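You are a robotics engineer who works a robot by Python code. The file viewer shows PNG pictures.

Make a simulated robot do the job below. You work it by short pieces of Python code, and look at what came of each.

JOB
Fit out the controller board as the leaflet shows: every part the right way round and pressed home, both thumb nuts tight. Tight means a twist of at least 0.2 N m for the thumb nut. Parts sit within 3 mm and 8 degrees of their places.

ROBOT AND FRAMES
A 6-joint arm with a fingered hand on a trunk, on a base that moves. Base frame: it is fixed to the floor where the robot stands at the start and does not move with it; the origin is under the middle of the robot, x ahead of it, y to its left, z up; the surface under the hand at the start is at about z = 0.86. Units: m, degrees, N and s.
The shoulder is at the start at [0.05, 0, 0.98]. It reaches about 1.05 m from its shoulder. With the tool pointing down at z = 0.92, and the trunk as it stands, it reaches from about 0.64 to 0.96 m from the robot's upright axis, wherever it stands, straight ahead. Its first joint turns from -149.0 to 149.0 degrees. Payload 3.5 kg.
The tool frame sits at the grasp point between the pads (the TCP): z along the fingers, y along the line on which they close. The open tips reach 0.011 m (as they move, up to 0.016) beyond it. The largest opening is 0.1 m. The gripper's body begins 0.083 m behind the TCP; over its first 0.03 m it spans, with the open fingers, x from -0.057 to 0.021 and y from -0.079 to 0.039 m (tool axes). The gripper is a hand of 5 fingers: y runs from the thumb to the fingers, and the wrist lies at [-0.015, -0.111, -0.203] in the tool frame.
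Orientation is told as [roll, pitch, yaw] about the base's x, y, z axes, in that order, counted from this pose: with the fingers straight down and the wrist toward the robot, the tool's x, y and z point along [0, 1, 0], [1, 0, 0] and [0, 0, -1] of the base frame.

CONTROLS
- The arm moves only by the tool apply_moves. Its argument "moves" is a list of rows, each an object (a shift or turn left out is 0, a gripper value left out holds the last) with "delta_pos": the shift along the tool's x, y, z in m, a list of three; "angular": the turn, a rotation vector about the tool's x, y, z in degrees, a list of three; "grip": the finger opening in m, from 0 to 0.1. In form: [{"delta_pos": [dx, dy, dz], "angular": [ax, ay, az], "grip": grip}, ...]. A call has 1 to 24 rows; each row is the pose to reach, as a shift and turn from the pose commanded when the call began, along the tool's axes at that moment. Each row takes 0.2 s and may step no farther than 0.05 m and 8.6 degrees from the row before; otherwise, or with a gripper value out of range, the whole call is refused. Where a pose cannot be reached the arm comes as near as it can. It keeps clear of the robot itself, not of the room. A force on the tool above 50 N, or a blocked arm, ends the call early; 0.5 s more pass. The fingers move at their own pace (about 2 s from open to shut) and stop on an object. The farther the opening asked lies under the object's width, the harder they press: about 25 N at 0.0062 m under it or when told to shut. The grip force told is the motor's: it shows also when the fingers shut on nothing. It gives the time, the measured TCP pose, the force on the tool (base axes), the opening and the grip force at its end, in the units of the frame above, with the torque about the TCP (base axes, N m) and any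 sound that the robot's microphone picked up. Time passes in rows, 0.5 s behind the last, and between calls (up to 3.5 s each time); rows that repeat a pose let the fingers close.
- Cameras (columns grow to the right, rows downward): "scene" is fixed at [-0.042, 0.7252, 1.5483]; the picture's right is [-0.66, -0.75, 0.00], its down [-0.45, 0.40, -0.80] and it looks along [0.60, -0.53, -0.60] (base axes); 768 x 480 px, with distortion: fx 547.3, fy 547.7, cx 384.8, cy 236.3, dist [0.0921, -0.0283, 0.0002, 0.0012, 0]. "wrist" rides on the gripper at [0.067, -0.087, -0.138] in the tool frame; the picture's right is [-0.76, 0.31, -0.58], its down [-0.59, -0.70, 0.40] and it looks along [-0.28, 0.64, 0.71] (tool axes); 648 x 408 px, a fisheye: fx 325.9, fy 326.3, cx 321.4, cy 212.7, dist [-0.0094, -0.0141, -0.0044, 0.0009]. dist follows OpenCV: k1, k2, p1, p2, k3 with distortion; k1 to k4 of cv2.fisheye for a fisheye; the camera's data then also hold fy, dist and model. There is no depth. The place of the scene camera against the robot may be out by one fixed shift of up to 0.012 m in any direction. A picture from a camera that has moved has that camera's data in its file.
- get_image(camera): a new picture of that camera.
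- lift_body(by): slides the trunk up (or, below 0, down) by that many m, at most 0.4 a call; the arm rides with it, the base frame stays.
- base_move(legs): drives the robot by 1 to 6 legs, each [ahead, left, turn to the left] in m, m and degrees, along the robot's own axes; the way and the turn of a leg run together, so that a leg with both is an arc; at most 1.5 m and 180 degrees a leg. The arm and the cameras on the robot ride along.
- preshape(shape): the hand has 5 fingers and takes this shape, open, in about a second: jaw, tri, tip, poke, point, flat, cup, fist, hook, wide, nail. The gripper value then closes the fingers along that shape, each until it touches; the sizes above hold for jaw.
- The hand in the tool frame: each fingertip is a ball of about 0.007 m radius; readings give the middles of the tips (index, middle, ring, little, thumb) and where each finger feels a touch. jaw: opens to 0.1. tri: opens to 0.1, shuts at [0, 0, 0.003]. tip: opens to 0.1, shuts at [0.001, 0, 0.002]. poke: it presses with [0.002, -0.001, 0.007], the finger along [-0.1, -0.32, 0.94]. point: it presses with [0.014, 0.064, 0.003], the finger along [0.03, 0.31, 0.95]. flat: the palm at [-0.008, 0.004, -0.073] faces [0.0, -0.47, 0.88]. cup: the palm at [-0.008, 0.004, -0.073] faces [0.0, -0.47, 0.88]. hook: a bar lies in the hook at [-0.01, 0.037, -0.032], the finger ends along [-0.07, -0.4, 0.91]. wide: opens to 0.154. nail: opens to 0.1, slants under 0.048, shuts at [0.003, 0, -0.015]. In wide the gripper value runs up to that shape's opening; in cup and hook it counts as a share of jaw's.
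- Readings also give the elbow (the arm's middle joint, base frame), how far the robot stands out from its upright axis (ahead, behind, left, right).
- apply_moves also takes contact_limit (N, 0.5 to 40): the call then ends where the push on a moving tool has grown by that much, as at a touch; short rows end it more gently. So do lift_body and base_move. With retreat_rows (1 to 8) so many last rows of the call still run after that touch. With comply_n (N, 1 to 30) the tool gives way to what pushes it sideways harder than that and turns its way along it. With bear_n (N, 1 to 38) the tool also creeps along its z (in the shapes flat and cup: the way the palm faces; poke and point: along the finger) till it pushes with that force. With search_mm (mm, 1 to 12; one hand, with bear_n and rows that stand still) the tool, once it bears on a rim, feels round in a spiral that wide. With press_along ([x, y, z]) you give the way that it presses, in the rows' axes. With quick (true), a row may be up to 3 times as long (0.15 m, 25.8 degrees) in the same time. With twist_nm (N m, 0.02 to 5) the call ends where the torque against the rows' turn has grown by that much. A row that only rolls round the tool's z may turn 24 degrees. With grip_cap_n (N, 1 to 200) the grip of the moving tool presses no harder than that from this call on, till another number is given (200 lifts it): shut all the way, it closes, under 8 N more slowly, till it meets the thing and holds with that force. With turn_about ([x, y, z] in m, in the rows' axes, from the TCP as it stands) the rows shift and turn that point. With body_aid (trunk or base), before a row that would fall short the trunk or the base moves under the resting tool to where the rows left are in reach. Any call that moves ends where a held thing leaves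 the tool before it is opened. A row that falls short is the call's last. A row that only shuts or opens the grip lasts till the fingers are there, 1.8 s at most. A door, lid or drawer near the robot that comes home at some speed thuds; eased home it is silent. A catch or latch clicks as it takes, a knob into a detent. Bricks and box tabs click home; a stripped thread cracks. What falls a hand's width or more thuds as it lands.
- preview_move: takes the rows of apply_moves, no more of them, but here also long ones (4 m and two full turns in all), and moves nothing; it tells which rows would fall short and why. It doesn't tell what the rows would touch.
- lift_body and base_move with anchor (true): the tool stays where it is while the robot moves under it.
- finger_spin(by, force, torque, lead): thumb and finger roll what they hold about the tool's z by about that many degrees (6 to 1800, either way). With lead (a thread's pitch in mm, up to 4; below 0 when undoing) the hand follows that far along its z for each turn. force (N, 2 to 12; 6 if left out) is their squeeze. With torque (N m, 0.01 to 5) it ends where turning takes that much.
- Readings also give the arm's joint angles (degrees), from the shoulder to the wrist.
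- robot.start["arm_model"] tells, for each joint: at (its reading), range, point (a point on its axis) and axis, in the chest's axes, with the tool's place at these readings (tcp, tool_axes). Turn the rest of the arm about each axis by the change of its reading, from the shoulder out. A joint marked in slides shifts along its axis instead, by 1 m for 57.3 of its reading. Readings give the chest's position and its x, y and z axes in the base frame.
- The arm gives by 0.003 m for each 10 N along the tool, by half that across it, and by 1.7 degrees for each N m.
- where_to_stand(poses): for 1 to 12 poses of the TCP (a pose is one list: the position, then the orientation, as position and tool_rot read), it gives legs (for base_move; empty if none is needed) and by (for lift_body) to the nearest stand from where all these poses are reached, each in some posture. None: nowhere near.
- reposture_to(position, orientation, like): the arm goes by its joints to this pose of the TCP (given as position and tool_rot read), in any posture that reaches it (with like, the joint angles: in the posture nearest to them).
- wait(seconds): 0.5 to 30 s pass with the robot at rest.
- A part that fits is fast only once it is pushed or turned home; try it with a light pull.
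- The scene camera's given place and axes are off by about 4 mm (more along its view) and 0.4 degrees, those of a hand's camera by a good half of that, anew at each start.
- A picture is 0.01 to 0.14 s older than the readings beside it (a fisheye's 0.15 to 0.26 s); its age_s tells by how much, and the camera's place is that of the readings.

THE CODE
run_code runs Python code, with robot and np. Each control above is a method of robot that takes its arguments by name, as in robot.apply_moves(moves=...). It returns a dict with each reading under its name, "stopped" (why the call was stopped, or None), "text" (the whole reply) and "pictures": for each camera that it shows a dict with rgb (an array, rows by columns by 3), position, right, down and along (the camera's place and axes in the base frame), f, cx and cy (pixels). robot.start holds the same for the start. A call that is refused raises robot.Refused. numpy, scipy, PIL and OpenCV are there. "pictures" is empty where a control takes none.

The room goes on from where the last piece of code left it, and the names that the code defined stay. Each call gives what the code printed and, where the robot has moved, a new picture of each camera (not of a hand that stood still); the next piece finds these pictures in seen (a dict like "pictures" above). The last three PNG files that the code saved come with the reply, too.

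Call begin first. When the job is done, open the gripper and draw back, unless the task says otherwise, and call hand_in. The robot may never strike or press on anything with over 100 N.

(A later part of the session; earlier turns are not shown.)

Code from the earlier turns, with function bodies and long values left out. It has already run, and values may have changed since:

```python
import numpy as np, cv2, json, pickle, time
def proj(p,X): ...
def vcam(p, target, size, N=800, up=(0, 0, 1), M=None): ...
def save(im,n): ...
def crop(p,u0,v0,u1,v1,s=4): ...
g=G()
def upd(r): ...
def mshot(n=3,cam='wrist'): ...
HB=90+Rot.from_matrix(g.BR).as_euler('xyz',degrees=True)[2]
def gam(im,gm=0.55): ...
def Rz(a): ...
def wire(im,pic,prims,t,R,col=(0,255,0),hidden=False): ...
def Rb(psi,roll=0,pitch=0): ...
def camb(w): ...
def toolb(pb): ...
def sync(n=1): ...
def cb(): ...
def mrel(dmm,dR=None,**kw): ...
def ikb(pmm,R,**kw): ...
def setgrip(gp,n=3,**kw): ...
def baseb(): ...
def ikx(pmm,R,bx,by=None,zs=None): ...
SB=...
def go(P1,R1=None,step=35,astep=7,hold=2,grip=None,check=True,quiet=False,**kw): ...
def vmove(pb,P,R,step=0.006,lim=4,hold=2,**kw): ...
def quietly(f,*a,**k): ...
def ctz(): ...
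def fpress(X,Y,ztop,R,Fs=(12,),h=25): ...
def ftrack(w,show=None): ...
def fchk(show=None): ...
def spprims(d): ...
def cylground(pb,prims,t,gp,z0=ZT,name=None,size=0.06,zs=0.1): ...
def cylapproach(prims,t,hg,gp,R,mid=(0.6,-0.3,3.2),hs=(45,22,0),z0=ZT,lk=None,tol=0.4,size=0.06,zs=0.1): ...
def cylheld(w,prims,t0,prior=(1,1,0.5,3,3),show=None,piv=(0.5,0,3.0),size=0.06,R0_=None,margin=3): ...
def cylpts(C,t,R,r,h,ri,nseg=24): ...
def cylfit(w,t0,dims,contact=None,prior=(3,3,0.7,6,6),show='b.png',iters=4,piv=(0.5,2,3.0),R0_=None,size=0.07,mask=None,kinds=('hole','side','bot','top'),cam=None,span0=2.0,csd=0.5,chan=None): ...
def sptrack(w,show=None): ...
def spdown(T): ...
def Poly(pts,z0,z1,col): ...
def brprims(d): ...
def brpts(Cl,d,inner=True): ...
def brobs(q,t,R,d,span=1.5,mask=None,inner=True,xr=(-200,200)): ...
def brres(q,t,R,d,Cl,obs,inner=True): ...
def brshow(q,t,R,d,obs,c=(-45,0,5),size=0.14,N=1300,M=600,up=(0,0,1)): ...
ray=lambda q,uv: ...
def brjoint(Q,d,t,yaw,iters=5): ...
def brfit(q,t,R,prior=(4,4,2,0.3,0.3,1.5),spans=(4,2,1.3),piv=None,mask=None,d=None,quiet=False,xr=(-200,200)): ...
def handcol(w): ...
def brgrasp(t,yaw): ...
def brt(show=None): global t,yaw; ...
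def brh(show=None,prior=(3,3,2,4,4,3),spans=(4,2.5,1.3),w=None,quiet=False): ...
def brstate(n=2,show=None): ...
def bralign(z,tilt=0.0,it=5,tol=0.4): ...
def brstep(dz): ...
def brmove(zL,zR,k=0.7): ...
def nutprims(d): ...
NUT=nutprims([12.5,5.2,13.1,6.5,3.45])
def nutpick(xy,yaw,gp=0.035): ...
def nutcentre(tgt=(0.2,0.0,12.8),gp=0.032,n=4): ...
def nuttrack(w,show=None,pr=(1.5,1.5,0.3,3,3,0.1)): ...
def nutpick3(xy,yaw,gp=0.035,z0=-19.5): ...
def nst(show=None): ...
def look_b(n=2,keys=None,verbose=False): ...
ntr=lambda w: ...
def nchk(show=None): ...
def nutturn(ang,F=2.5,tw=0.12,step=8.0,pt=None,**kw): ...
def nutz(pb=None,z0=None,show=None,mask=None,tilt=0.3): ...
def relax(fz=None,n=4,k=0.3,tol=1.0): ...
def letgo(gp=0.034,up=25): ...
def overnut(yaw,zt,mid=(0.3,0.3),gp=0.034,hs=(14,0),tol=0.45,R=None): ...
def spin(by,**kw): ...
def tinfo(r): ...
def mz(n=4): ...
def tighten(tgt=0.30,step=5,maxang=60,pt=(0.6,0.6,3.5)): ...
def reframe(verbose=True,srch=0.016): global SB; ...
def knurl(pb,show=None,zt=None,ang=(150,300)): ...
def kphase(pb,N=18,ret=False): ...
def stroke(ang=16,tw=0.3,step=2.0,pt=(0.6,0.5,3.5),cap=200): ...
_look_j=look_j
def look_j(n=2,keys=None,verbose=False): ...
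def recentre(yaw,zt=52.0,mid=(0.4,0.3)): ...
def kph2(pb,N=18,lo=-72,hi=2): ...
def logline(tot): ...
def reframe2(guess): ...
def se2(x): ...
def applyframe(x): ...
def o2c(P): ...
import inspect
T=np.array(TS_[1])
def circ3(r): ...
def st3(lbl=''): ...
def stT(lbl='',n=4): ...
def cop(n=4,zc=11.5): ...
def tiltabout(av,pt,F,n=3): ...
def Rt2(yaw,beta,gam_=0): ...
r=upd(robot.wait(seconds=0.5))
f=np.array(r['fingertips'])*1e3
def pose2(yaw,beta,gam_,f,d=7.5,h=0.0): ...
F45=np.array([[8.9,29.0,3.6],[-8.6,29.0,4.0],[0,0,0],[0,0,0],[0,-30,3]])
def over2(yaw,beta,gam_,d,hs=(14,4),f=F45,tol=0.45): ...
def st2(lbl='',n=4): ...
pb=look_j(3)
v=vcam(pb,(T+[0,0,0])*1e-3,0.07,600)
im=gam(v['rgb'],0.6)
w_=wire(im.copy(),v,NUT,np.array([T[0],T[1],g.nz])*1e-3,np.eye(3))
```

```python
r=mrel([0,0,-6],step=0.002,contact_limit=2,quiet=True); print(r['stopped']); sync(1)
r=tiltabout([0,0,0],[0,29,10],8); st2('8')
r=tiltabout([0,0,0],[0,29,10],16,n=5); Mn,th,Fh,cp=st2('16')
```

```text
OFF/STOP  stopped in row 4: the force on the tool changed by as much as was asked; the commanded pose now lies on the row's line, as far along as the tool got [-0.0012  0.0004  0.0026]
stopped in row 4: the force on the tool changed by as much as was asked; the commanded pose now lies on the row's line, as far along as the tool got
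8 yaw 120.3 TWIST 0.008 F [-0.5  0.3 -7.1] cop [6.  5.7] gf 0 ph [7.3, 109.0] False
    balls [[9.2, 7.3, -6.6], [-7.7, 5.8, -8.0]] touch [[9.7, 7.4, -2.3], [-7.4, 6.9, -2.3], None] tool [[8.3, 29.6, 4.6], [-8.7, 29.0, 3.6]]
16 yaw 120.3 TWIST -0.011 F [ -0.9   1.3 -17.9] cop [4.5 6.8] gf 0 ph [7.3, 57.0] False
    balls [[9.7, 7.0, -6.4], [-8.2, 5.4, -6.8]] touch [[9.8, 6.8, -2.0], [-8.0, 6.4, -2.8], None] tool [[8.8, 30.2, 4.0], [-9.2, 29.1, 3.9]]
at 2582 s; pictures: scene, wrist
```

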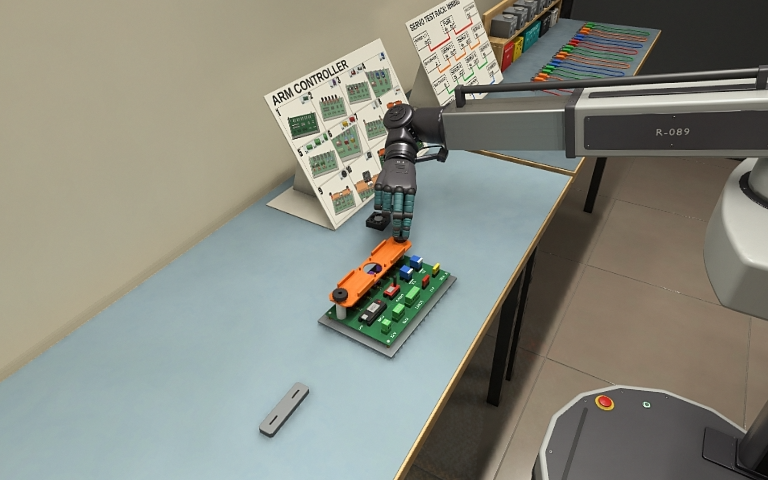

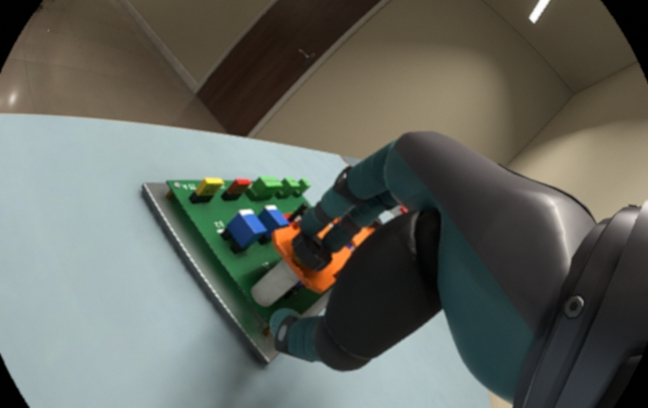

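```python
r=tiltabout([0,1.5,0],[0,27,8],26,n=4); r=tiltabout([0,0,0],[0,27,8],35,n=6); Mn,th,Fh,cp=st2('35')
for k in range(3):
    r=quietly(nutturn,6,F=35,tw=0.8,step=1.5,pt=th); Mn,th,Fh,cp=st2(); xx=reframe(srch=0.004)
    if abs(Fh[:2]).max()>16 or Mn>0.29 or abs(xx[:2]).max()>0.7 or r['stopped']: print('stop',r['stopped']); break
```

```text
35 yaw 120.3 TWIST -0.002 F [ -0.7   3.7 -36.1] cop [2.4 4.9] gf 0 ph [12.9, 68.0] False
    balls [[9.0, 5.7, -6.4], [-8.3, 5.5, -6.6]] touch [[9.1, 5.7, -3.2], [-7.9, 5.7, -2.5], None] tool [[8.9, 30.2, 4.1], [-8.4, 30.2, 4.4]]
 yaw 114.6 TWIST 0.018 F [  0.1   3.7 -34.4] cop [6.6 5.5] gf 0 ph [7.8, 109.0] False
    balls [[10.1, 5.7, -6.2], [-7.9, 6.5, -6.5]] touch [[10.4, 6.4, -2.1], [-5.8, 7.1, -1.6], None] tool [[8.4, 29.1, 3.4], [-9.6, 30.0, 4.3]]
board moved [-0.02  0.09  0.03] n 13 res 0.16
 yaw 108.4 TWIST 0.078 F [  1.1   2.6 -35.1] cop [7.2 5.8] gf 0 ph [10.7, 146.0] True
    balls [[11.3, 5.0, -5.4], [-6.7, 5.6, -6.7]] touch [[11.2, 5.3, -2.8], [-5.3, 7.2, -2.4], None] tool [[9.2, 28.7, 4.2], [-8.8, 29.8, 4.1]]
board moved [-0.02  0.09  0.02] n 13 res 0.15
 yaw 102.9 TWIST 0.154 F [  2.8   2.4 -35.3] cop [8.6 4.8] gf 0 ph [8.8, 160.0] True
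    balls [[11.7, 4.3, -6.4], [-5.7, 5.7, -7.0]] touch [[12.2, 4.9, -2.5], [-3.8, 8.4, -2.0], None] tool [[8.6, 28.3, 3.2], [-8.8, 29.8, 4.1]]
board moved [-0.01  0.1   0.03] n 13 res 0.16
at 2598 s; pictures: scene, wrist
```

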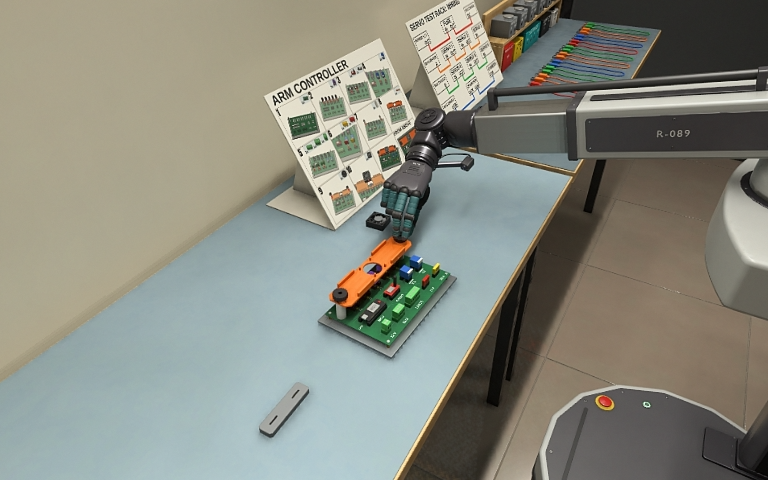

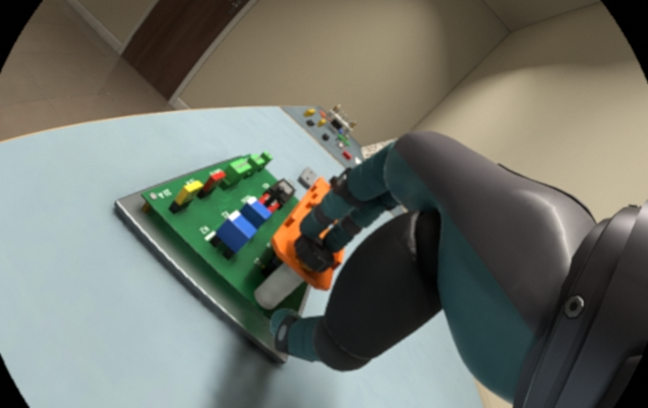

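```python
r=tiltabout([0,1.2,0],[0,27,8],35,n=4); Mn,th,Fh,cp=st2('35')
for k in range(3):
    r=quietly(nutturn,4,F=35,tw=0.8,step=1.4,pt=th+[0,1,0]); Mn,th,Fh,cp=st2(); xx=reframe(srch=0.004)
    if abs(Fh[:2]).max()>16 or Mn>0.29 or abs(xx[:2]).max()>0.7 or r['stopped']: print('stop',r['stopped']); break
```

```text
35 yaw 102.7 TWIST 0.118 F [  2.7   2.7 -34.5] cop [5.9 6. ] gf 0 ph [9.7, 113.0] True
    balls [[11.3, 6.0, -6.5], [-5.8, 6.1, -6.2]] touch [[11.2, 5.0, -2.5], [-4.5, 7.4, -1.8], None] tool [[9.1, 30.2, 3.7], [-8.0, 30.1, 4.5]]
 yaw 99.1 TWIST 0.046 F [  5.6   5.8 -33.8] cop [-0.   6.1] gf 0 ph [11.2, 168.0] True
    balls [[12.5, 7.9, -5.6], [-5.5, 6.6, -5.0]] touch [[11.0, 6.3, -2.1], [-4.9, 6.0, -1.9], None] tool [[8.6, 30.1, 3.6], [-9.4, 28.7, 4.3]]
board moved [-0.    0.12  0.04] n 13 res 0.15
 yaw 95.0 TWIST 0.054 F [  6.3   5.7 -34.5] cop [0.8 7.3] gf 0 ph [9.5, 225.0] True
    balls [[12.5, 8.5, -5.6], [-4.8, 6.6, -4.6]] touch [[11.0, 6.8, -1.1], [-4.6, 8.4, -1.6], None] tool [[8.2, 30.4, 3.2], [-9.1, 28.3, 3.8]]
board moved [0.01 0.14 0.04] n 13 res 0.15
 yaw 91.3 TWIST 0.051 F [  7.8   4.  -35. ] cop [0.4 7.1] gf 0 ph [10.8, 181.0] True
    balls [[14.2, 7.4, -4.3], [-4.8, 8.5, -5.6]] touch [[11.4, 6.3, -1.7], [-4.4, 7.7, -2.2], None] tool [[9.7, 28.9, 3.9], [-9.3, 30.5, 4.2]]
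board moved [0.01 0.16 0.05] n 13 res 0.15
at 2611 s; pictures: scene, wrist
```

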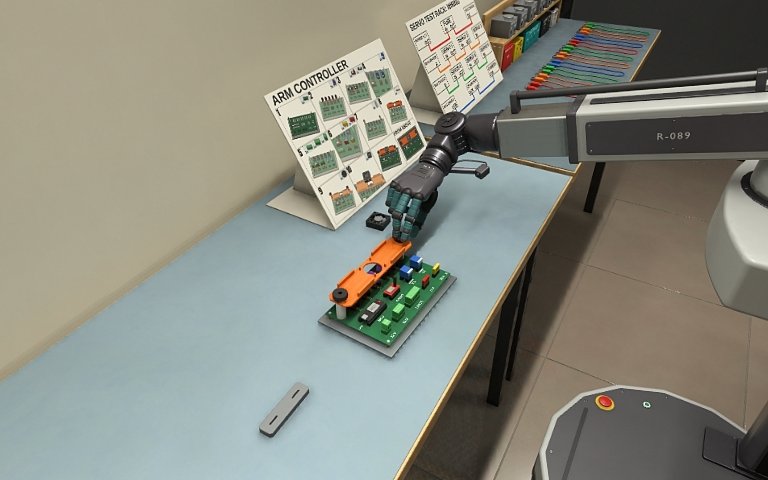

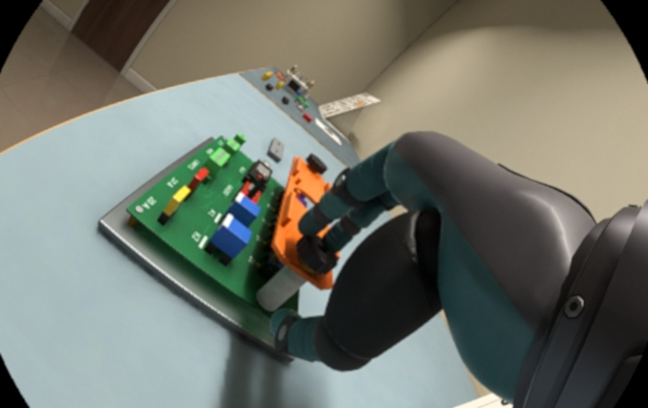

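```python
def unload(up=8):
    for i in range(8):
        r=upd(robot.wait(seconds=0.5)); F=np.array(r['mean force'])@g.BR
        if np.linalg.norm(F)<2: break
        d=np.r_[np.clip(F[:2]*0.15,-2,2),3.0]
        r=quietly(mrel,d,step=0.001,quiet=True); 
        hs=[l for l in r['text'].split('\n') if l.startswith('heard')]
        print(F.round(1),hs)
    r=mrel([0,0,up],step=0.003,quiet=True); sync(1)
unload(8); st2()
```

```text
[-3.6 -7.4 35. ] []
[-5.1 -4.9 29.4] []
[-2.7 -3.2 23. ] []
[-0.9 -1.8 16.5] []
[ 0.4 -2.  10.1] []
[-0.1 -1.1  5.1] []
[0.9 0.1 1.8] []
 yaw 90.6 TWIST -0.016 F [ 0.  0. -0.] cop [0. 0.] gf 0 ph [9.5, 310.0] True
    balls [[13.8, 10.9, -17.2], [-2.9, 11.0, -18.3]] touch [None, None, None] tool [[9.3, 29.5, 4.2], [-7.5, 30.1, 3.9]]
at 2626 s; pictures: scene, wrist
```

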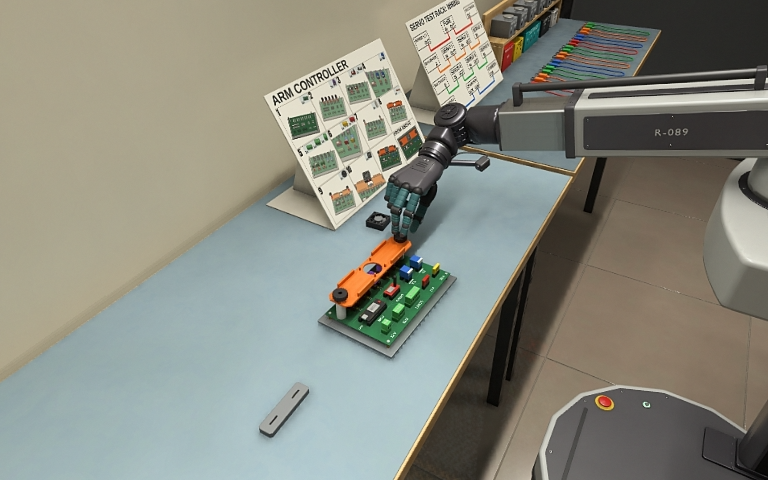

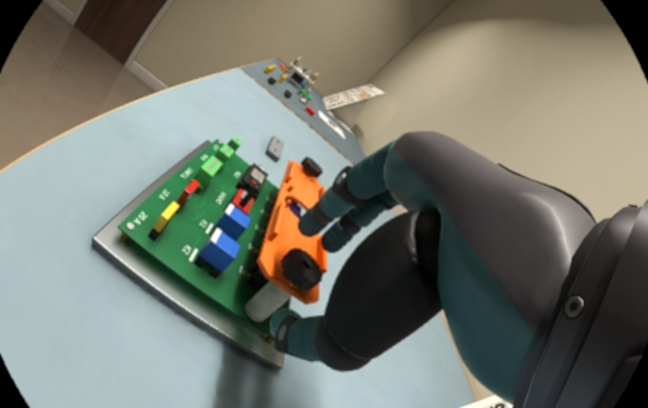

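```python
def pose1(yaw,beta,gam_,xy,h=0.0,fi=(8.9,29.3,3.8)):
    R=Rt2(yaw,beta,gam_); R0=Rb(yaw)
    ball=np.array([T[0],T[1],52.8+7+h])+R0@[xy[0],xy[1],0]
    return ball-R@np.array(fi),R
def over1(yaw,beta,gam_,xy,hs=(10,4),tol=0.4):
    P,R=pose1(yaw,beta,gam_,xy)
    if cb()[0][2]>P[2]+22: go(P+[0,0,max(30,cb()[0][2]-P[2])],R,quiet=True); go(P+[0,0,24],R,quiet=True)
    else: go(P+[0,0,14],R,quiet=True,step=6,astep=3)
    for h in hs:
        pb=look_j(2); r=vmove(pb,P+[0,0,h],R,step=0.004,lim=2.5)
        if r['stopped']: print('TOUCH',tinfo(r)); return
    for i in range(4):
        pb=look_j(2); p,Rt=toolb(pb); dd=P+[0,0,hs[-1]]-p*1e3
        if (abs(dd[:2]).max()<tol and abs(dd[2])<0.6) or i==3: break
        r=mrel(dd*0.75,hold=3,quiet=True,contact_limit=2.5)
    print('left',dd.round(2),pb.get('ok')); return pb
P,R=pose1(92,-30,-9,(9.5,-1.0)); print(P,ikb(P,R),'thumb',P+R@[0,-30,3],'middle',P+R@[-8.6,29,4])
pb=over1(92,-30,-9,(9.5,-1.0)); st2()
r=quietly(mrel,[0,0,-7],step=0.002,contact_limit=2,quiet=True); print(r['stopped']); sync(1)
r=tiltabout([0,0,0],[0,29,10],10); st2('10')
```

```text
[124.2452  38.457   49.6061] {'yaw': 1.0, 'el': -14.9, 'L': 0.568, 'bend': 75.4, 'ok': True} thumb [148.7131  39.781   32.04  ] middle [97.5255 46.6494 61.8498]
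left [ 0.14 -0.36 -0.23] True
 yaw 91.9 TWIST 0.008 F [-0.  0.  0.] cop [0. 0.] gf 0 ph [10.3, 262.0] True
    balls [[9.6, -0.5, -11.0], [-7.0, -1.4, -13.8]] touch [None, None, None] tool [[9.3, 29.5, 4.2], [-7.5, 30.1, 3.9]]
stopped in row 4: the force on the tool changed by as much as was asked; the commanded pose now lies on the row's line, as far along as the tool got
10 yaw 91.8 TWIST 0.003 F [ -0.4  -0.7 -10.4] cop [ 8.7 -0.6] gf 0 ph [12.1, 235.0] True
    balls [[9.6, -0.7, -6.5], [-8.9, -2.1, -7.3]] touch [[9.4, -0.2, -2.0], [-6.6, -0.4, -1.5], None] tool [[9.0, 30.3, 3.4], [-9.5, 29.6, 4.9]]
at 2635 s; pictures: scene, wrist
```

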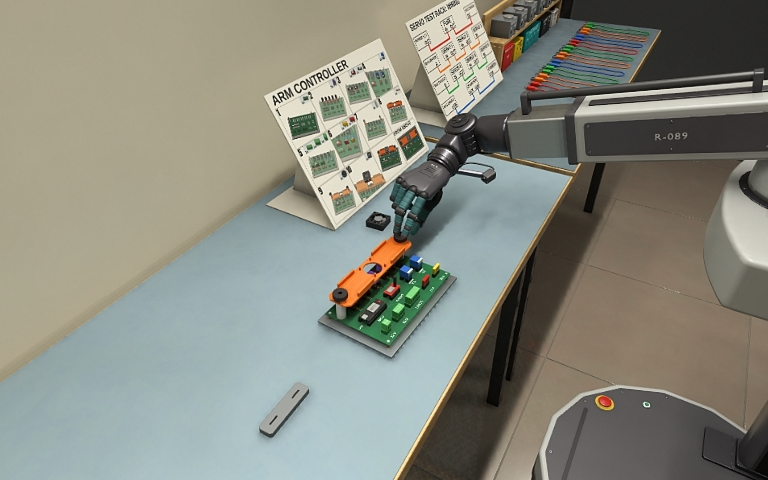

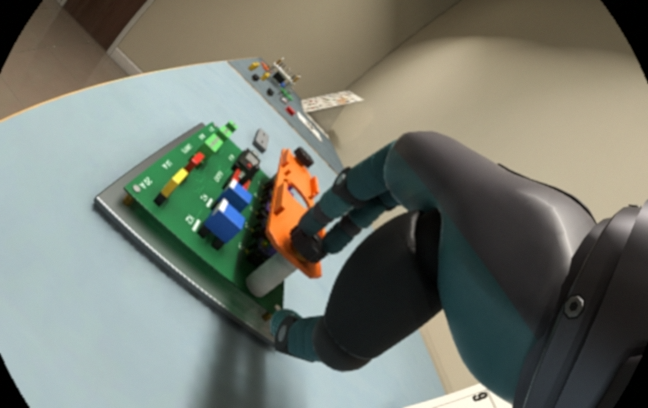

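```python
def pushh(dh,F,n=4,hold=1,**kw):
    """shift in the level hand frame (x,y mm) while bearing straight down"""
    Rt=cb()[1]; yw=np.degrees(np.arctan2(-Rt[0,1],Rt[1,1])); d=Rt.T@Rb(yw)@np.array([dh[0],dh[1],0.0])*1e-3; a=Rt.T@np.array([0,0,-1.0])
    rows=[dict(delta_pos=(d*(i+1)/n).tolist()) for i in range(n)]; rows+=[dict(rows[-1])]*hold
    r=upd(robot.apply_moves(moves=rows,bear_n=F,press_along=a.tolist(),**kw)); keep=dict(r)
    hs=[l for l in r['text'].split('\n') if l.startswith('heard')]
    if r['stopped'] or hs: print('!!',r['stopped'],hs)
    sync(1); return keep
r=tiltabout([0,-5,0],[9,28,8],10,n=5); st2('10')
pushh([0,1],22,n=5); st2('22')
pushh([0,1],32,n=5); Mn,th,Fh,cp=st2('32'); xx=reframe(srch=0.004)
```

```text
10 yaw 92.1 TWIST 0.007 F [  0.7   0.8 -11.2] cop [ 9.5 -0.8] gf 0 ph [9.5, 179.0] True
    balls [[10.8, 0.6, -5.1], [-8.1, -2.0, -8.6]] touch [[10.2, 0.4, -1.4], None, None] tool [[9.9, 30.0, 4.5], [-9.5, 29.6, 4.9]]
22 yaw 91.8 TWIST 0.020 F [ -0.7  -0.8 -22.5] cop [10.1  1.4] gf 0 ph [8.7, 194.0] True
    balls [[10.8, -0.5, -5.5], [-5.3, -1.7, -8.8]] touch [[10.0, 1.0, -2.2], None, None] tool [[9.4, 30.0, 3.5], [-7.1, 30.7, 4.0]]
32 yaw 91.6 TWIST 0.008 F [ -1.5  -0.6 -34.1] cop [9.  1.3] gf 0 ph [6.5, 30.0] True
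    balls [[11.1, 0.3, -5.3], [-7.0, -2.3, -7.6]] touch [[10.1, 1.3, -1.5], [-5.5, 1.5, -1.9], None] tool [[9.5, 30.2, 3.3], [-8.9, 29.3, 4.3]]
board moved [0.01 0.19 0.07] n 13 res 0.15
at 2647 s; pictures: scene, wrist
```

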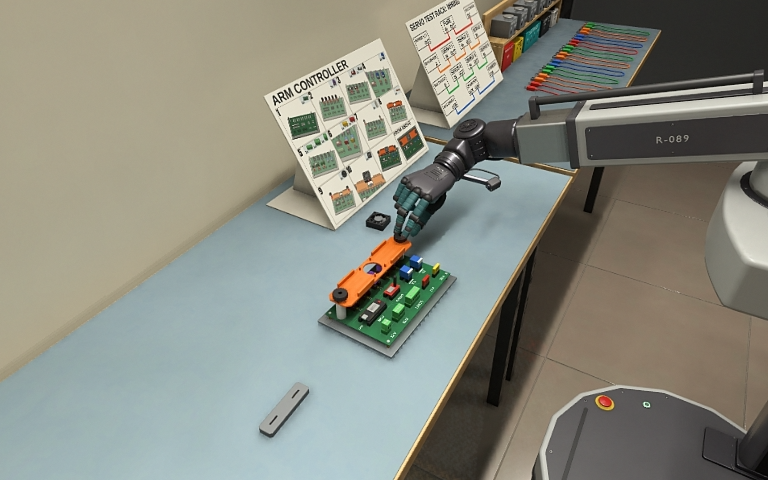

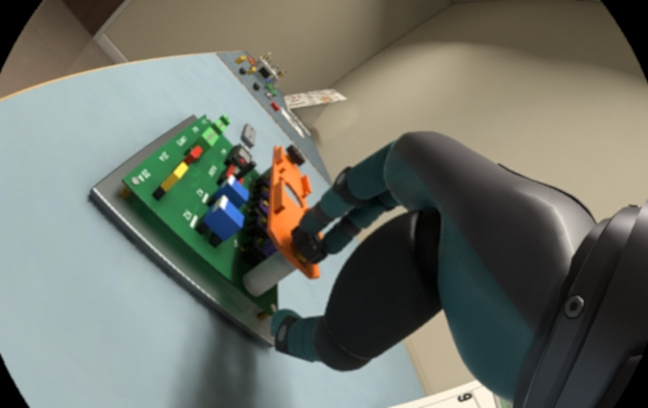

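```python
for k in range(4):
    r=pushh([0,1.5],35,n=3); Mn,th,Fh,cp=st2(n=3); xx=reframe(srch=0.004)
    if abs(Fh[:2]).max()>26 or Mn>0.27 or abs(xx[:2]).max()>0.9 or r['stopped']: print('stop',r['stopped']); break
```

```text
yaw 91.9 TWIST 0.036 F [  0.1  -1.7 -36. ] cop [10.2  2.4] gf 0 ph [8.9, 100.0] True
    balls [[10.4, 1.4, -4.6], [-6.7, -1.4, -7.9]] touch [[10.7, 2.7, -1.2], None, None] tool [[8.8, 29.8, 4.1], [-8.8, 29.3, 4.0]]
board moved [0.01 0.19 0.07] n 13 res 0.15
 yaw 91.8 TWIST 0.045 F [ -0.4  -2.6 -35.8] cop [11.1  2.9] gf 0 ph [7.3, 154.0] True
    balls [[11.1, 0.7, -4.6], [-6.6, -0.4, -8.9]] touch [[10.9, 2.7, -1.1], None, None] tool [[9.4, 28.0, 3.9], [-8.8, 29.3, 4.0]]
board moved [0.01 0.18 0.06] n 13 res 0.15
 yaw 91.9 TWIST 0.051 F [  0.7  -6.1 -35. ] cop [9.9 2.8] gf 0 ph [7.5, 247.0] True
    balls [[10.6, 1.9, -5.1], [-6.8, -0.2, -8.6]] touch [[9.7, 2.5, -1.8], None, None] tool [[9.1, 29.2, 3.8], [-8.8, 29.3, 4.0]]
board moved [0.01 0.18 0.06] n 13 res 0.15
 yaw 91.9 TWIST 0.106 F [  0.7  -7.8 -34.2] cop [10.2  3.5] gf 0 ph [6.6, 111.0] True
    balls [[10.7, 2.4, -4.8], [-6.8, 0.3, -8.3]] touch [[10.0, 3.0, -1.9], None, None] tool [[9.1, 29.2, 3.8], [-8.8, 29.3, 4.0]]
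board moved [-0.01  0.18  0.07] n 13 res 0.15
at 2657 s; pictures: scene, wrist
```

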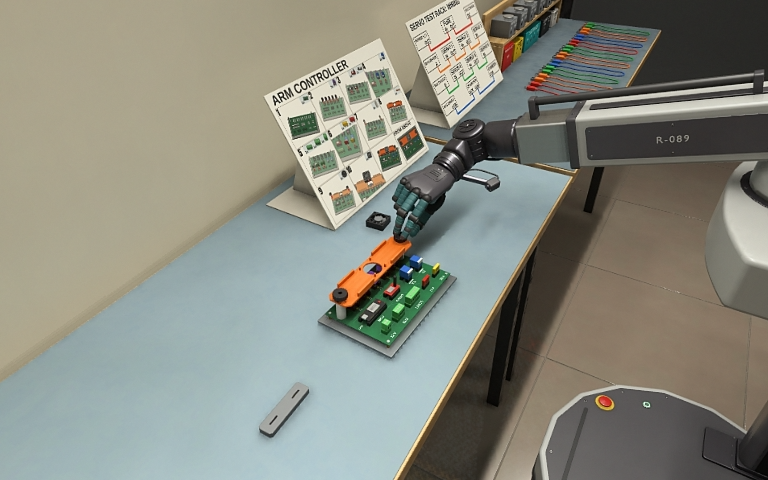

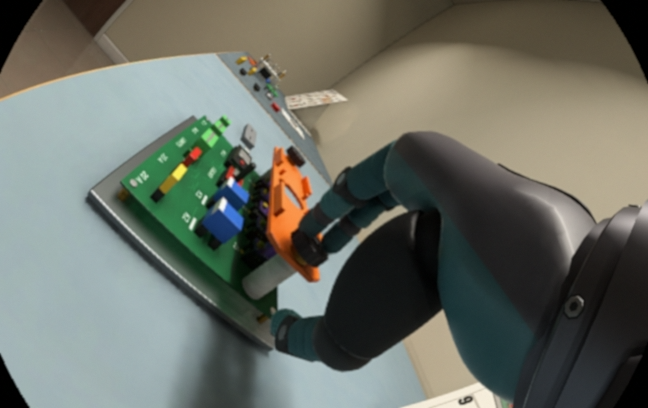

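```python
for k in range(4):
    r=pushh([-0.5,2.5],35,n=4); Mn,th,Fh,cp=st2(n=3); xx=reframe(srch=0.004)
    if abs(Fh[:2]).max()>25 or Mn>0.27 or abs(xx[:2]).max()>0.9 or r['stopped'] or np.hypot(*cp)>12.0: print('stop',r['stopped']); break
```

```text
yaw 91.9 TWIST 0.092 F [  0.7 -10.6 -34.6] cop [9.7 3.5] gf 0 ph [8.4, 177.0] True
    balls [[9.8, 2.6, -4.9], [-7.1, 1.5, -8.5]] touch [[9.4, 3.4, -1.4], None, None] tool [[8.5, 28.3, 3.5], [-8.8, 29.3, 4.0]]
board moved [-0.03  0.18  0.07] n 13 res 0.15
 yaw 92.3 TWIST 0.097 F [  2.  -10.6 -30.7] cop [5.6 8.1] gf 0 ph [9.4, 112.0] True
    balls [[12.5, 13.3, 0.7], [-7.0, 8.8, -4.5]] touch [[9.6, 9.4, 1.7], [-7.1, 8.6, -1.5], None] tool [[11.2, 30.9, 4.9], [-9.4, 29.8, 3.2]]
board moved [-0.04  0.18  0.06] n 13 res 0.15
 yaw 92.4 TWIST -0.018 F [  6.8  -7.3 -21.7] cop [8.6 0.7] gf 0 ph [16.6, 41.0] True
    balls [[10.3, 15.8, 10.5], [-7.6, 13.1, 6.7]] touch [[12.7, 20.5, 13.3], [-5.1, 10.8, -0.0], None] tool [[8.6, 34.7, 3.6], [-9.9, 34.4, 3.5]]
board moved [-0.06  0.2   0.08] n 13 res 0.15
!! stopped in row 5: the force on the tool passed its limit at 54 N (the readings are from after the stop); the commanded pose is now the measured one []
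 yaw 92.9 TWIST -0.085 F [ 2.6 -1.9 -7.6] cop [-6.5 -1.1] gf 0 ph [3.7, 328.0] True
    balls [[12.1, 17.2, 9.6], [-7.3, 16.5, 5.4]] touch [[13.1, 21.8, 13.5], None, None] tool [[9.6, 36.2, 3.7], [-10.2, 37.9, 5.0]]
board moved [-0.09  0.23  0.1 ] n 13 res 0.15
stop stopped in row 5: the force on the tool passed its limit at 54 N (the readings are from after the stop); the commanded pose is now the measured one
at 2674 s; hardest force stop 54 N; pictures: scene, wrist
```

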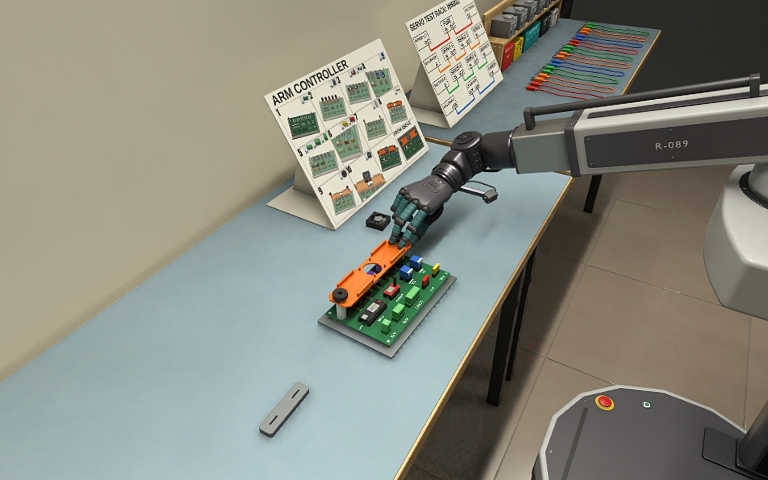

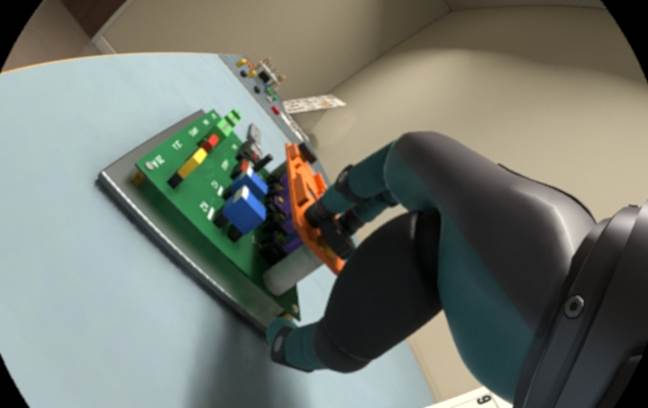

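```python
r=mrel([0,0,35],step=0.003,quiet=True); sync(1); print(tinfo(r))
P=np.array([T[0],T[1],92.]); go(cb()[0]+[0,0,25],quiet=True); r=setgrip(0.032,4)
go(np.array([T[0],T[1],95.]),Rb(108),quiet=True)
pb=overnut(108,71.0,gp=0.032,hs=(0,)); pb=look_j(4); print(kph2(pb),kphase(pb)); xx=reframe(srch=0.006)
v=vcam(pb,(T+[0,0,3])*1e-3,0.06,600); save(gam(v['rgb'],0.6),'a.png')
```

```text
gf 0.0 w 56.8 F [-0.2  0.2 -0.1] M [0.01, -0.02, -0.01] touch [None, None, None]
over nut: left [ 0.36  0.05 -0.2 ] t=2688.2 idx [ 8.5 23.1  3.6] th [ -0.4 -24.1   3.2] gf 0.0 touch None F [0.4, -0.6, 0.6]
(np.float64(10.3), 1056) [10.1  7.1]
board moved [-0.1   0.26  0.11] n 12 res 0.16
at 2688 s; pictures: scene, wrist, a.png
```

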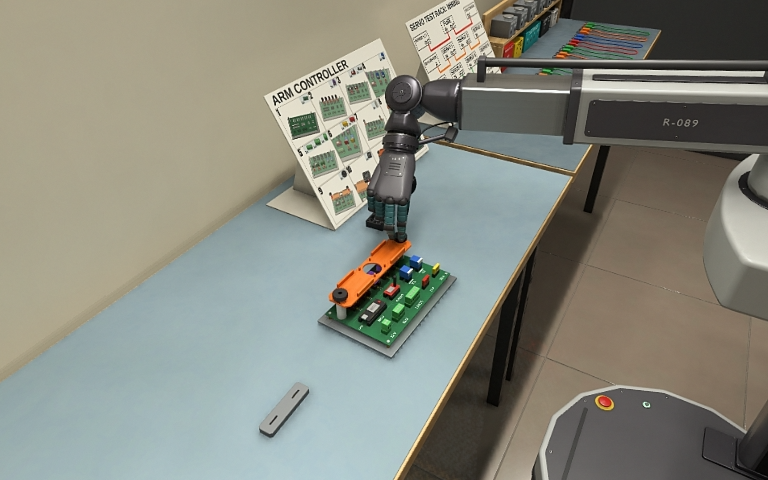

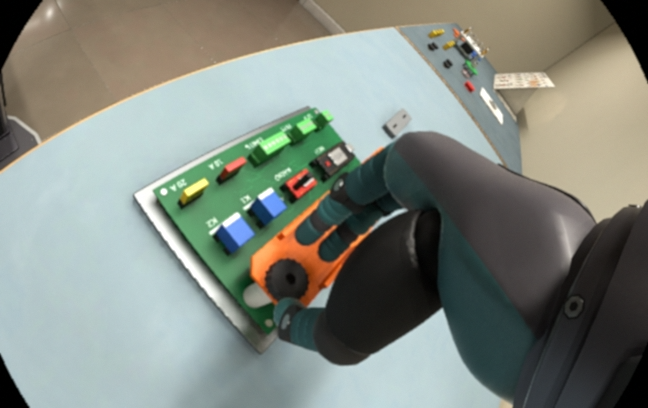

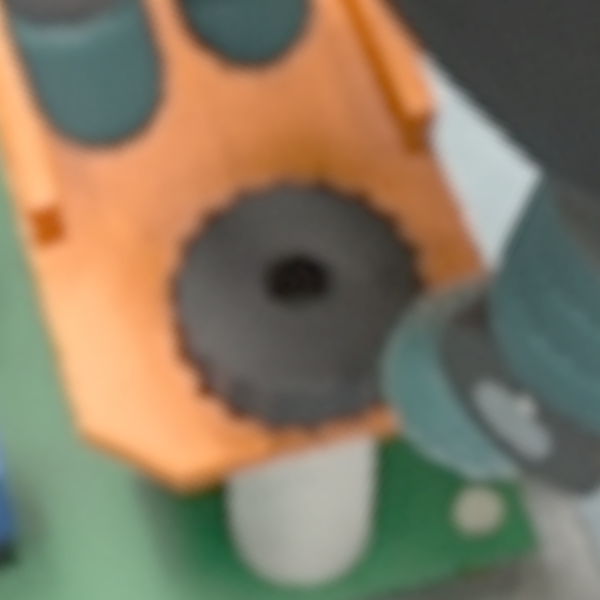

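```python
applyframe(xx)
go(cb()[0]+[0,0,60],quiet=True)
r=upd(robot.preshape(shape='tip')); r=setgrip(0.036,6,grip_cap_n=7); r=upd(robot.wait(seconds=0.5)); print((np.array(r['fingertips'])*1e3).round(1).tolist())
for y in (20,0,-20):
    for gm in (65,75,80):
        R=Rt2(y,0,gm); P=np.array([T[0],T[1],49.5])-R@[0,0,3]
        print(y,gm,ikb(P,R),'wrist',(P+R@[-15,-111,-203]).round(0),'cam',(P+R@[67,-87,-138]).round(0),'body',(P+R@[-58,0,-83]).round(0))
print(baseb())
```

```text
board off its start by [-10.2   9.4] mm, -3.1 deg
[[0.6, 24.7, 4.3], [-9.0, -12.2, -31.9], [-23.4, -16.7, -40.8], [-34.1, -15.4, -47.5], [-0.3, -26.9, 3.1]]
20 65 {'yaw': 2.1, 'el': -20.4, 'L': 0.558, 'bend': 60.7, 'ok': True} wrist [315.   0. 123.] cam [219.  -9. 170.] body [192.  74.  33.]
20 75 {'yaw': 1.1, 'el': -23.5, 'L': 0.573, 'bend': 65.2, 'ok': True} wrist [324.   4.  88.] cam [237.  -2. 151.] body [187.  72.  16.]
20 80 {'yaw': 0.8, 'el': -25.1, 'L': 0.581, 'bend': 67.4, 'ok': True} wrist [326.   5.  70.] cam [245.   1. 140.] body [184.  71.   7.]
0 65 {'yaw': 6.3, 'el': -23.1, 'L': 0.494, 'bend': 38.1, 'ok': True} wrist [288. -72. 123.] cam [195. -48. 170.] body [198.  39.  33.]
0 75 {'yaw': 5.1, 'el': -26.8, 'L': 0.507, 'bend': 43.8, 'ok': True} wrist [298. -72.  88.] cam [214. -48. 151.] body [193.  39.  16.]
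0 80 {'yaw': 4.7, 'el': -28.6, 'L': 0.515, 'bend': 46.9, 'ok': True} wrist [301. -72.  70.] cam [222. -48. 140.] body [190.  39.   7.]
-20 65 {'yaw': 14.6, 'el': -25.4, 'L': 0.451, 'bend': 13.0, 'ok': False} wrist [ 239. -132.  123.] cam [159. -77. 170.] body [192.   4.  33.]
-20 75 {'yaw': 13.5, 'el': -29.6, 'L': 0.462, 'bend': 22.9, 'ok': False} wrist [ 248. -135.   88.] cam [177. -84. 151.] body [187.   5.  16.]
-20 80 {'yaw': 13.2, 'el': -31.6, 'L': 0.47, 'bend': 28.1, 'ok': False} wrist [ 250. -136.   70.] cam [185. -87. 140.] body [184.   6.   7.]
[ 364.9823 -570.0607]
at 2694 s; pictures: scene, wrist
```

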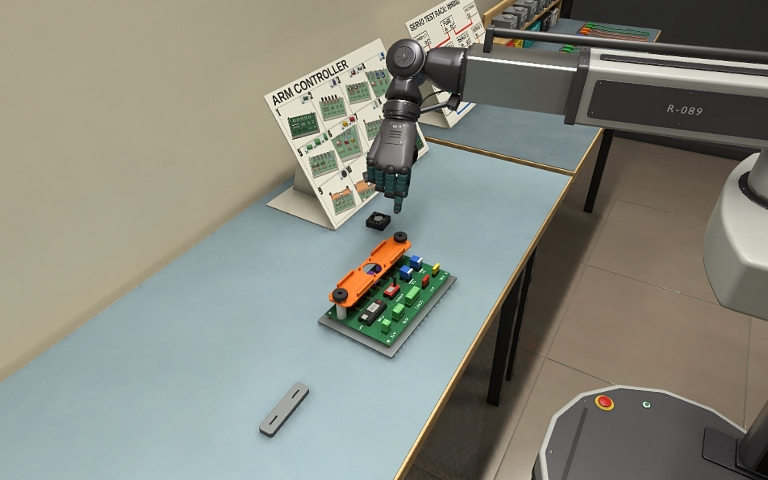

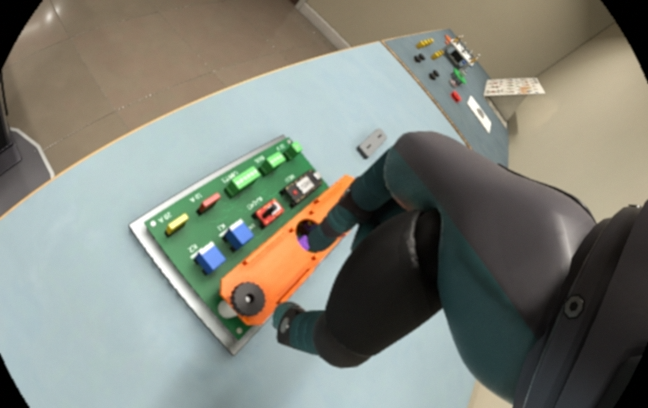

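```python
def c2o(P): return (g.Tc@[P[0],P[1],1])[:2]
print(c2o(baseb()))
for bo in ([160,-590],[100,-590],[40,-590]):
    b=o2c(bo); out=[]
    for y in (20,0,-20):
        R=Rt2(y,0,75); P=np.array([T[0],T[1],49.5])-R@[0,0,3]; k=ikx(P,R,b[0],b[1]); out.append((y,k['L'],k['bend'],k['ok']))
    print(bo,b.round(0),out)
for bo in ([-40,-590],[-100,-590],[-160,-590],[-220,-590]):
    b=o2c(bo); out=[]
    for y in (20,0,-20):
        R=Rt2(y,0,-68); P=np.array([-T[0],T[1],49.5])-R@[0,0,3]; k=ikx(P,R,b[0],b[1]); out.append((y,k['L'],k['bend'],k['ok']))
    print('left',bo,b.round(0),out)
```

```text
[ 323.1714 -579.7015]
[160, -590] [ 203. -589.] [(20, 0.602, 80.9, True), (0, 0.529, 61.5, True), (-20, 0.467, 40.0, False)]
[100, -590] [ 143. -592.] [(20, 0.62, 86.3, True), (0, 0.546, 67.6, True), (-20, 0.48, 46.7, False)]
[40, -590] [  83. -596.] [(20, 0.643, 91.3, True), (0, 0.569, 73.3, True), (-20, 0.499, 53.0, True)]
left [-40, -590] [   3. -600.] [(20, 0.512, 56.3, True), (0, 0.581, 76.9, True), (-20, 0.653, 94.7, True)]
left [-100, -590] [ -57. -603.] [(20, 0.49, 49.9, True), (0, 0.558, 71.4, True), (-20, 0.629, 89.9, True)]
left [-160, -590] [-117. -607.] [(20, 0.476, 43.0, False), (0, 0.54, 65.4, True), (-20, 0.611, 84.7, True)]
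left [-220, -590] [-177. -610.] [(20, 0.468, 35.8, False), (0, 0.528, 59.1, True), (-20, 0.599, 79.3, True)]
at 2694 s; pictures: none, as the robot has not moved
```

```python
def base_o(bx,by):
    cur=c2o(baseb()); ax=g.r['chest axes'][0]; h=np.degrees(np.arctan2(ax[1],ax[0])); tg=o2c([bx,by]); cc=baseb()
    d=g.BR@np.array([tg[0]-cc[0],tg[1]-cc[1],0])*1e-3; d=Rz(-h)@d; assert -600<=by<=-490
    turn=HB-h if abs(HB-h)>0.7 else 0; print('leg',d.round(3),turn)
    r=upd(robot.base_move(legs=[[float(d[0]),float(d[1]),float(turn)]]))
    if r['stopped']: print('BASE STOP',r['stopped'])
    sync(2); print('base',c2o(baseb()).round(),r['robot x, y, heading'],'tool',cb()[0].round(1))
go(cb()[0]+[0,0,20],quiet=True)
base_o(-10,-588)
go(np.array([60.,0,150]),Rb(40),quiet=True)
go(np.array([125.,45,130]),Rt2(15,0,40),quiet=True)
go(np.array([125.,45,105]),Rt2(15,0,75),quiet=True); print(cb()[0],g.r['joint angles'])
```

```text
resync [ -1.1   0.4 -19.8]
leg [-0.009  0.333  0.   ] 0
base [ -12. -588.] [-0.0707, 0.0535, 19.0] tool [-239.1   11.5  131.4]
[125.  45. 105.] [33.9, 74.5, 0.0, 9.5, 76.3, -94.2, -25.7]
at 2704 s; pictures: scene, wrist
```

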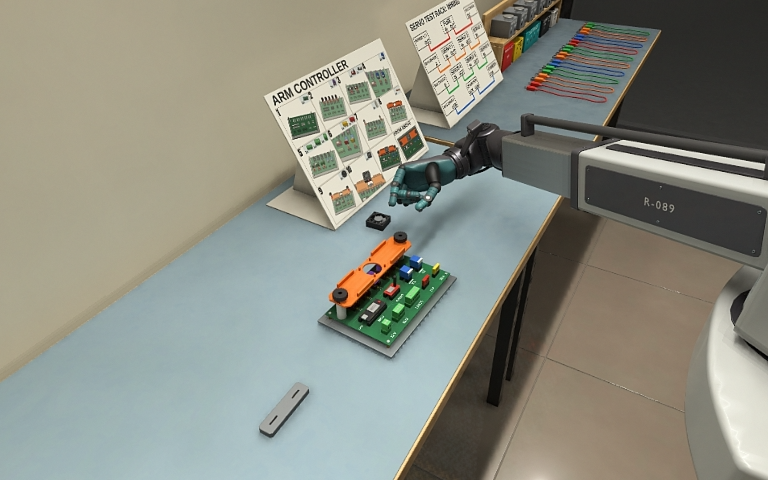

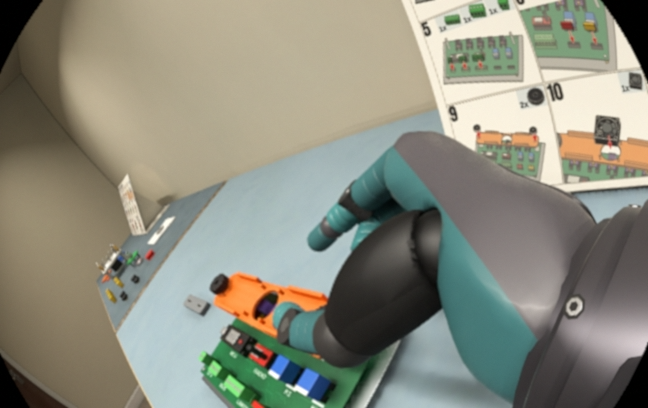

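```python
s=mshot(6,'scene'); w=mshot(4)
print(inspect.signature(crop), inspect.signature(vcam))
sb=dict(SB); sb['rgb']=s['rgb']
p,Rt=cb()
def tl(q): return (p+Rt@np.array(q,float))*1e-3
import cv2
def mark(v,im,pts,col=(255,0,0)):
    U=proj(v,np.array([tl(q) for q in pts]))
    for u in U: cv2.circle(im,(int(round(u[0])),int(round(u[1]))),3,col,-1)
    return im
v=vcam(sb,tl([-10,0,-25]),0.16,800); im=gam(v['rgb'],0.6).copy()
f=np.array(g.r['fingertips'])*1e3
mark(v,im,f); mark(v,im,[[-12,y,z] for y in (0,10,20,30,40) for z in (-10,-20,-30)],(255,255,0))
wb=camb(w); v2=vcam(wb,tl([-10,10,-15]),0.12,800); im2=gam(v2['rgb'],0.6).copy(); mark(v2,im2,f); mark(v2,im2,[[-12,y,z] for y in (0,10,20,30,40) for z in (-10,-20,-30)],(255,255,0))
save(np.hstack([im,im2]),'a.png')
```

```text
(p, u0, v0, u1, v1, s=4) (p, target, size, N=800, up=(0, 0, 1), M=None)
at 2704 s; pictures: a.png
```

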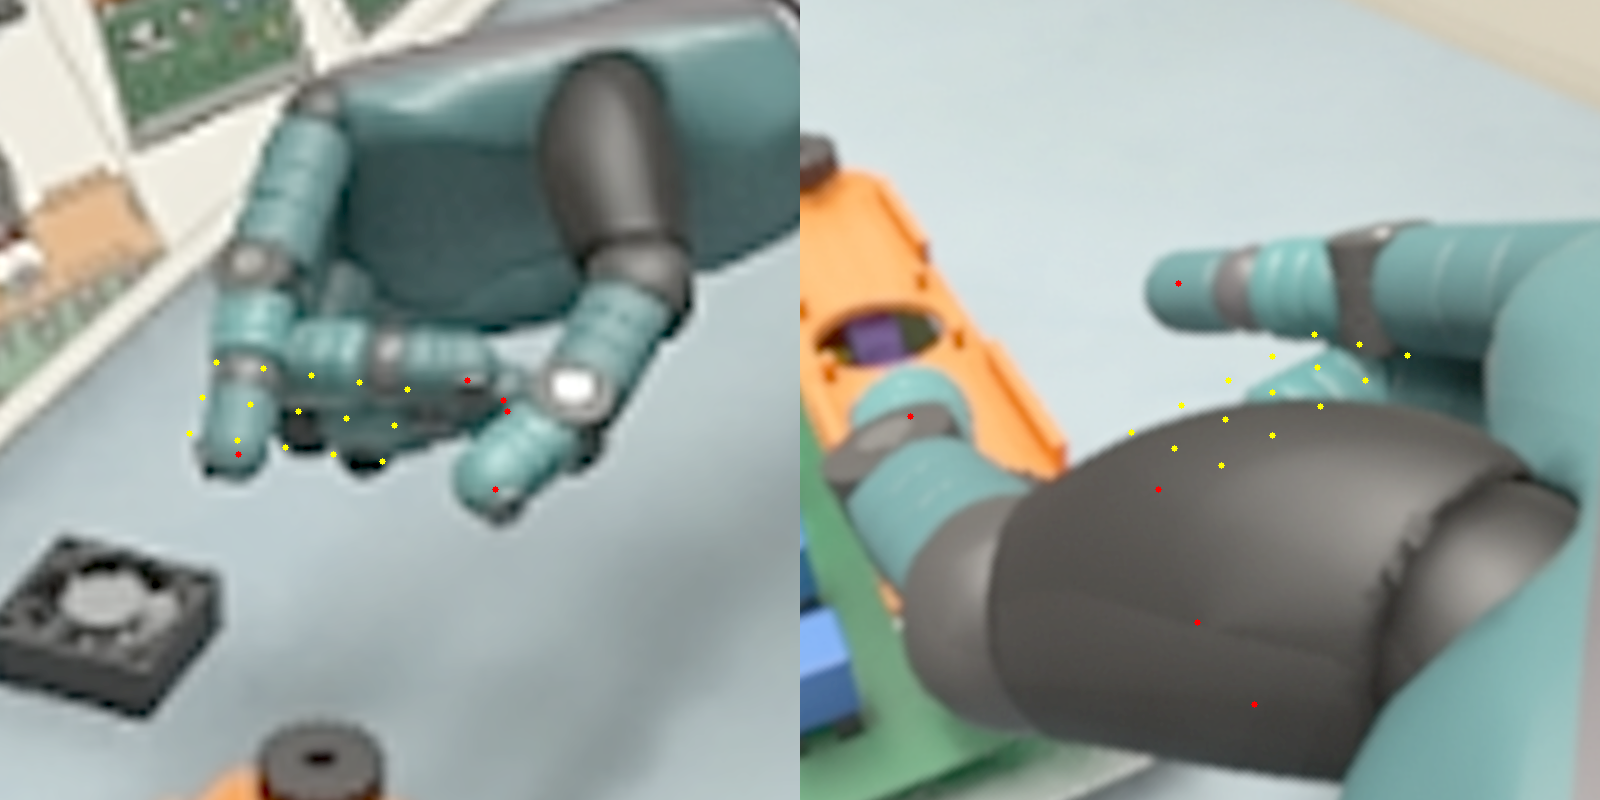

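```python
MIDH=np.array([0.2,0.0,3.3])
def overH(yaw,gm,zc=49.5,hs=(22,10,0),gp=0.034,tol=0.4,out=6):
    R=Rt2(yaw,0,gm); P=np.array([T[0],T[1],zc])-R@MIDH; ob=-R[:,2]*[1,1,0]; ob/=np.linalg.norm(ob)
    if cb()[0][2]>P[2]+30: go(P+[0,0,36]+ob*out,R,quiet=True,grip=gp)
    for h in hs:
        pb=look_j(2); r=vmove(pb,P+[0,0,h]+ob*(out if h>0 else 0)*min(h/10,1),R,step=0.004,lim=2.0)
        if r['stopped']: print('TOUCH',tinfo(r)); return pb
    for i in range(4):
        pb=look_j(2); p,Rt=toolb(pb); dd=P+[0,0,hs[-1]]-p*1e3
        if (abs(dd[:2]).max()<tol and abs(dd[2])<0.5) or i==3: break
        r=mrel(dd*0.75,hold=3,quiet=True,contact_limit=2.0)
    print('left',dd.round(2),pb.get('ok'),tinfo(g.r)); return pb
def shownut(pb,nm='a.png',sz=0.08):
    v=vcam(pb,(T+[0,0,2])*1e-3,sz,600); im=gam(v['rgb'],0.6); w_=wire(im.copy(),v,NUT,np.array([T[0],T[1],40.0])*1e-3,np.eye(3))
    s=mshot(4,'scene'); sb=dict(SB); sb['rgb']=s['rgb']; v=vcam(sb,(T+[0,0,2])*1e-3,0.13,600); save(np.hstack([w_,gam(v['rgb'],0.6)]),nm)
g.joff=np.zeros(3)
pb=overH(14,75,hs=(22,12),out=0); pb=_look_j(3,verbose=True); shownut(pb)
```

```text
left [0.12 0.19 0.01] True gf 0.0 w 34.4 F [ 0.6 -0.6 -0.6] M [0.0, 0.01, 0.01] touch [None, None, None]
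joint [-0.62  0.71  0.27 -0.45 -0.11  0.26] sd [0.27 0.22 0.29 0.13 0.1  0.08] 153 ['MCU', 'RADIO', 'K1', 'K2', 'BUS', 'LIM']
at 2708 s; pictures: scene, wrist, a.png
```

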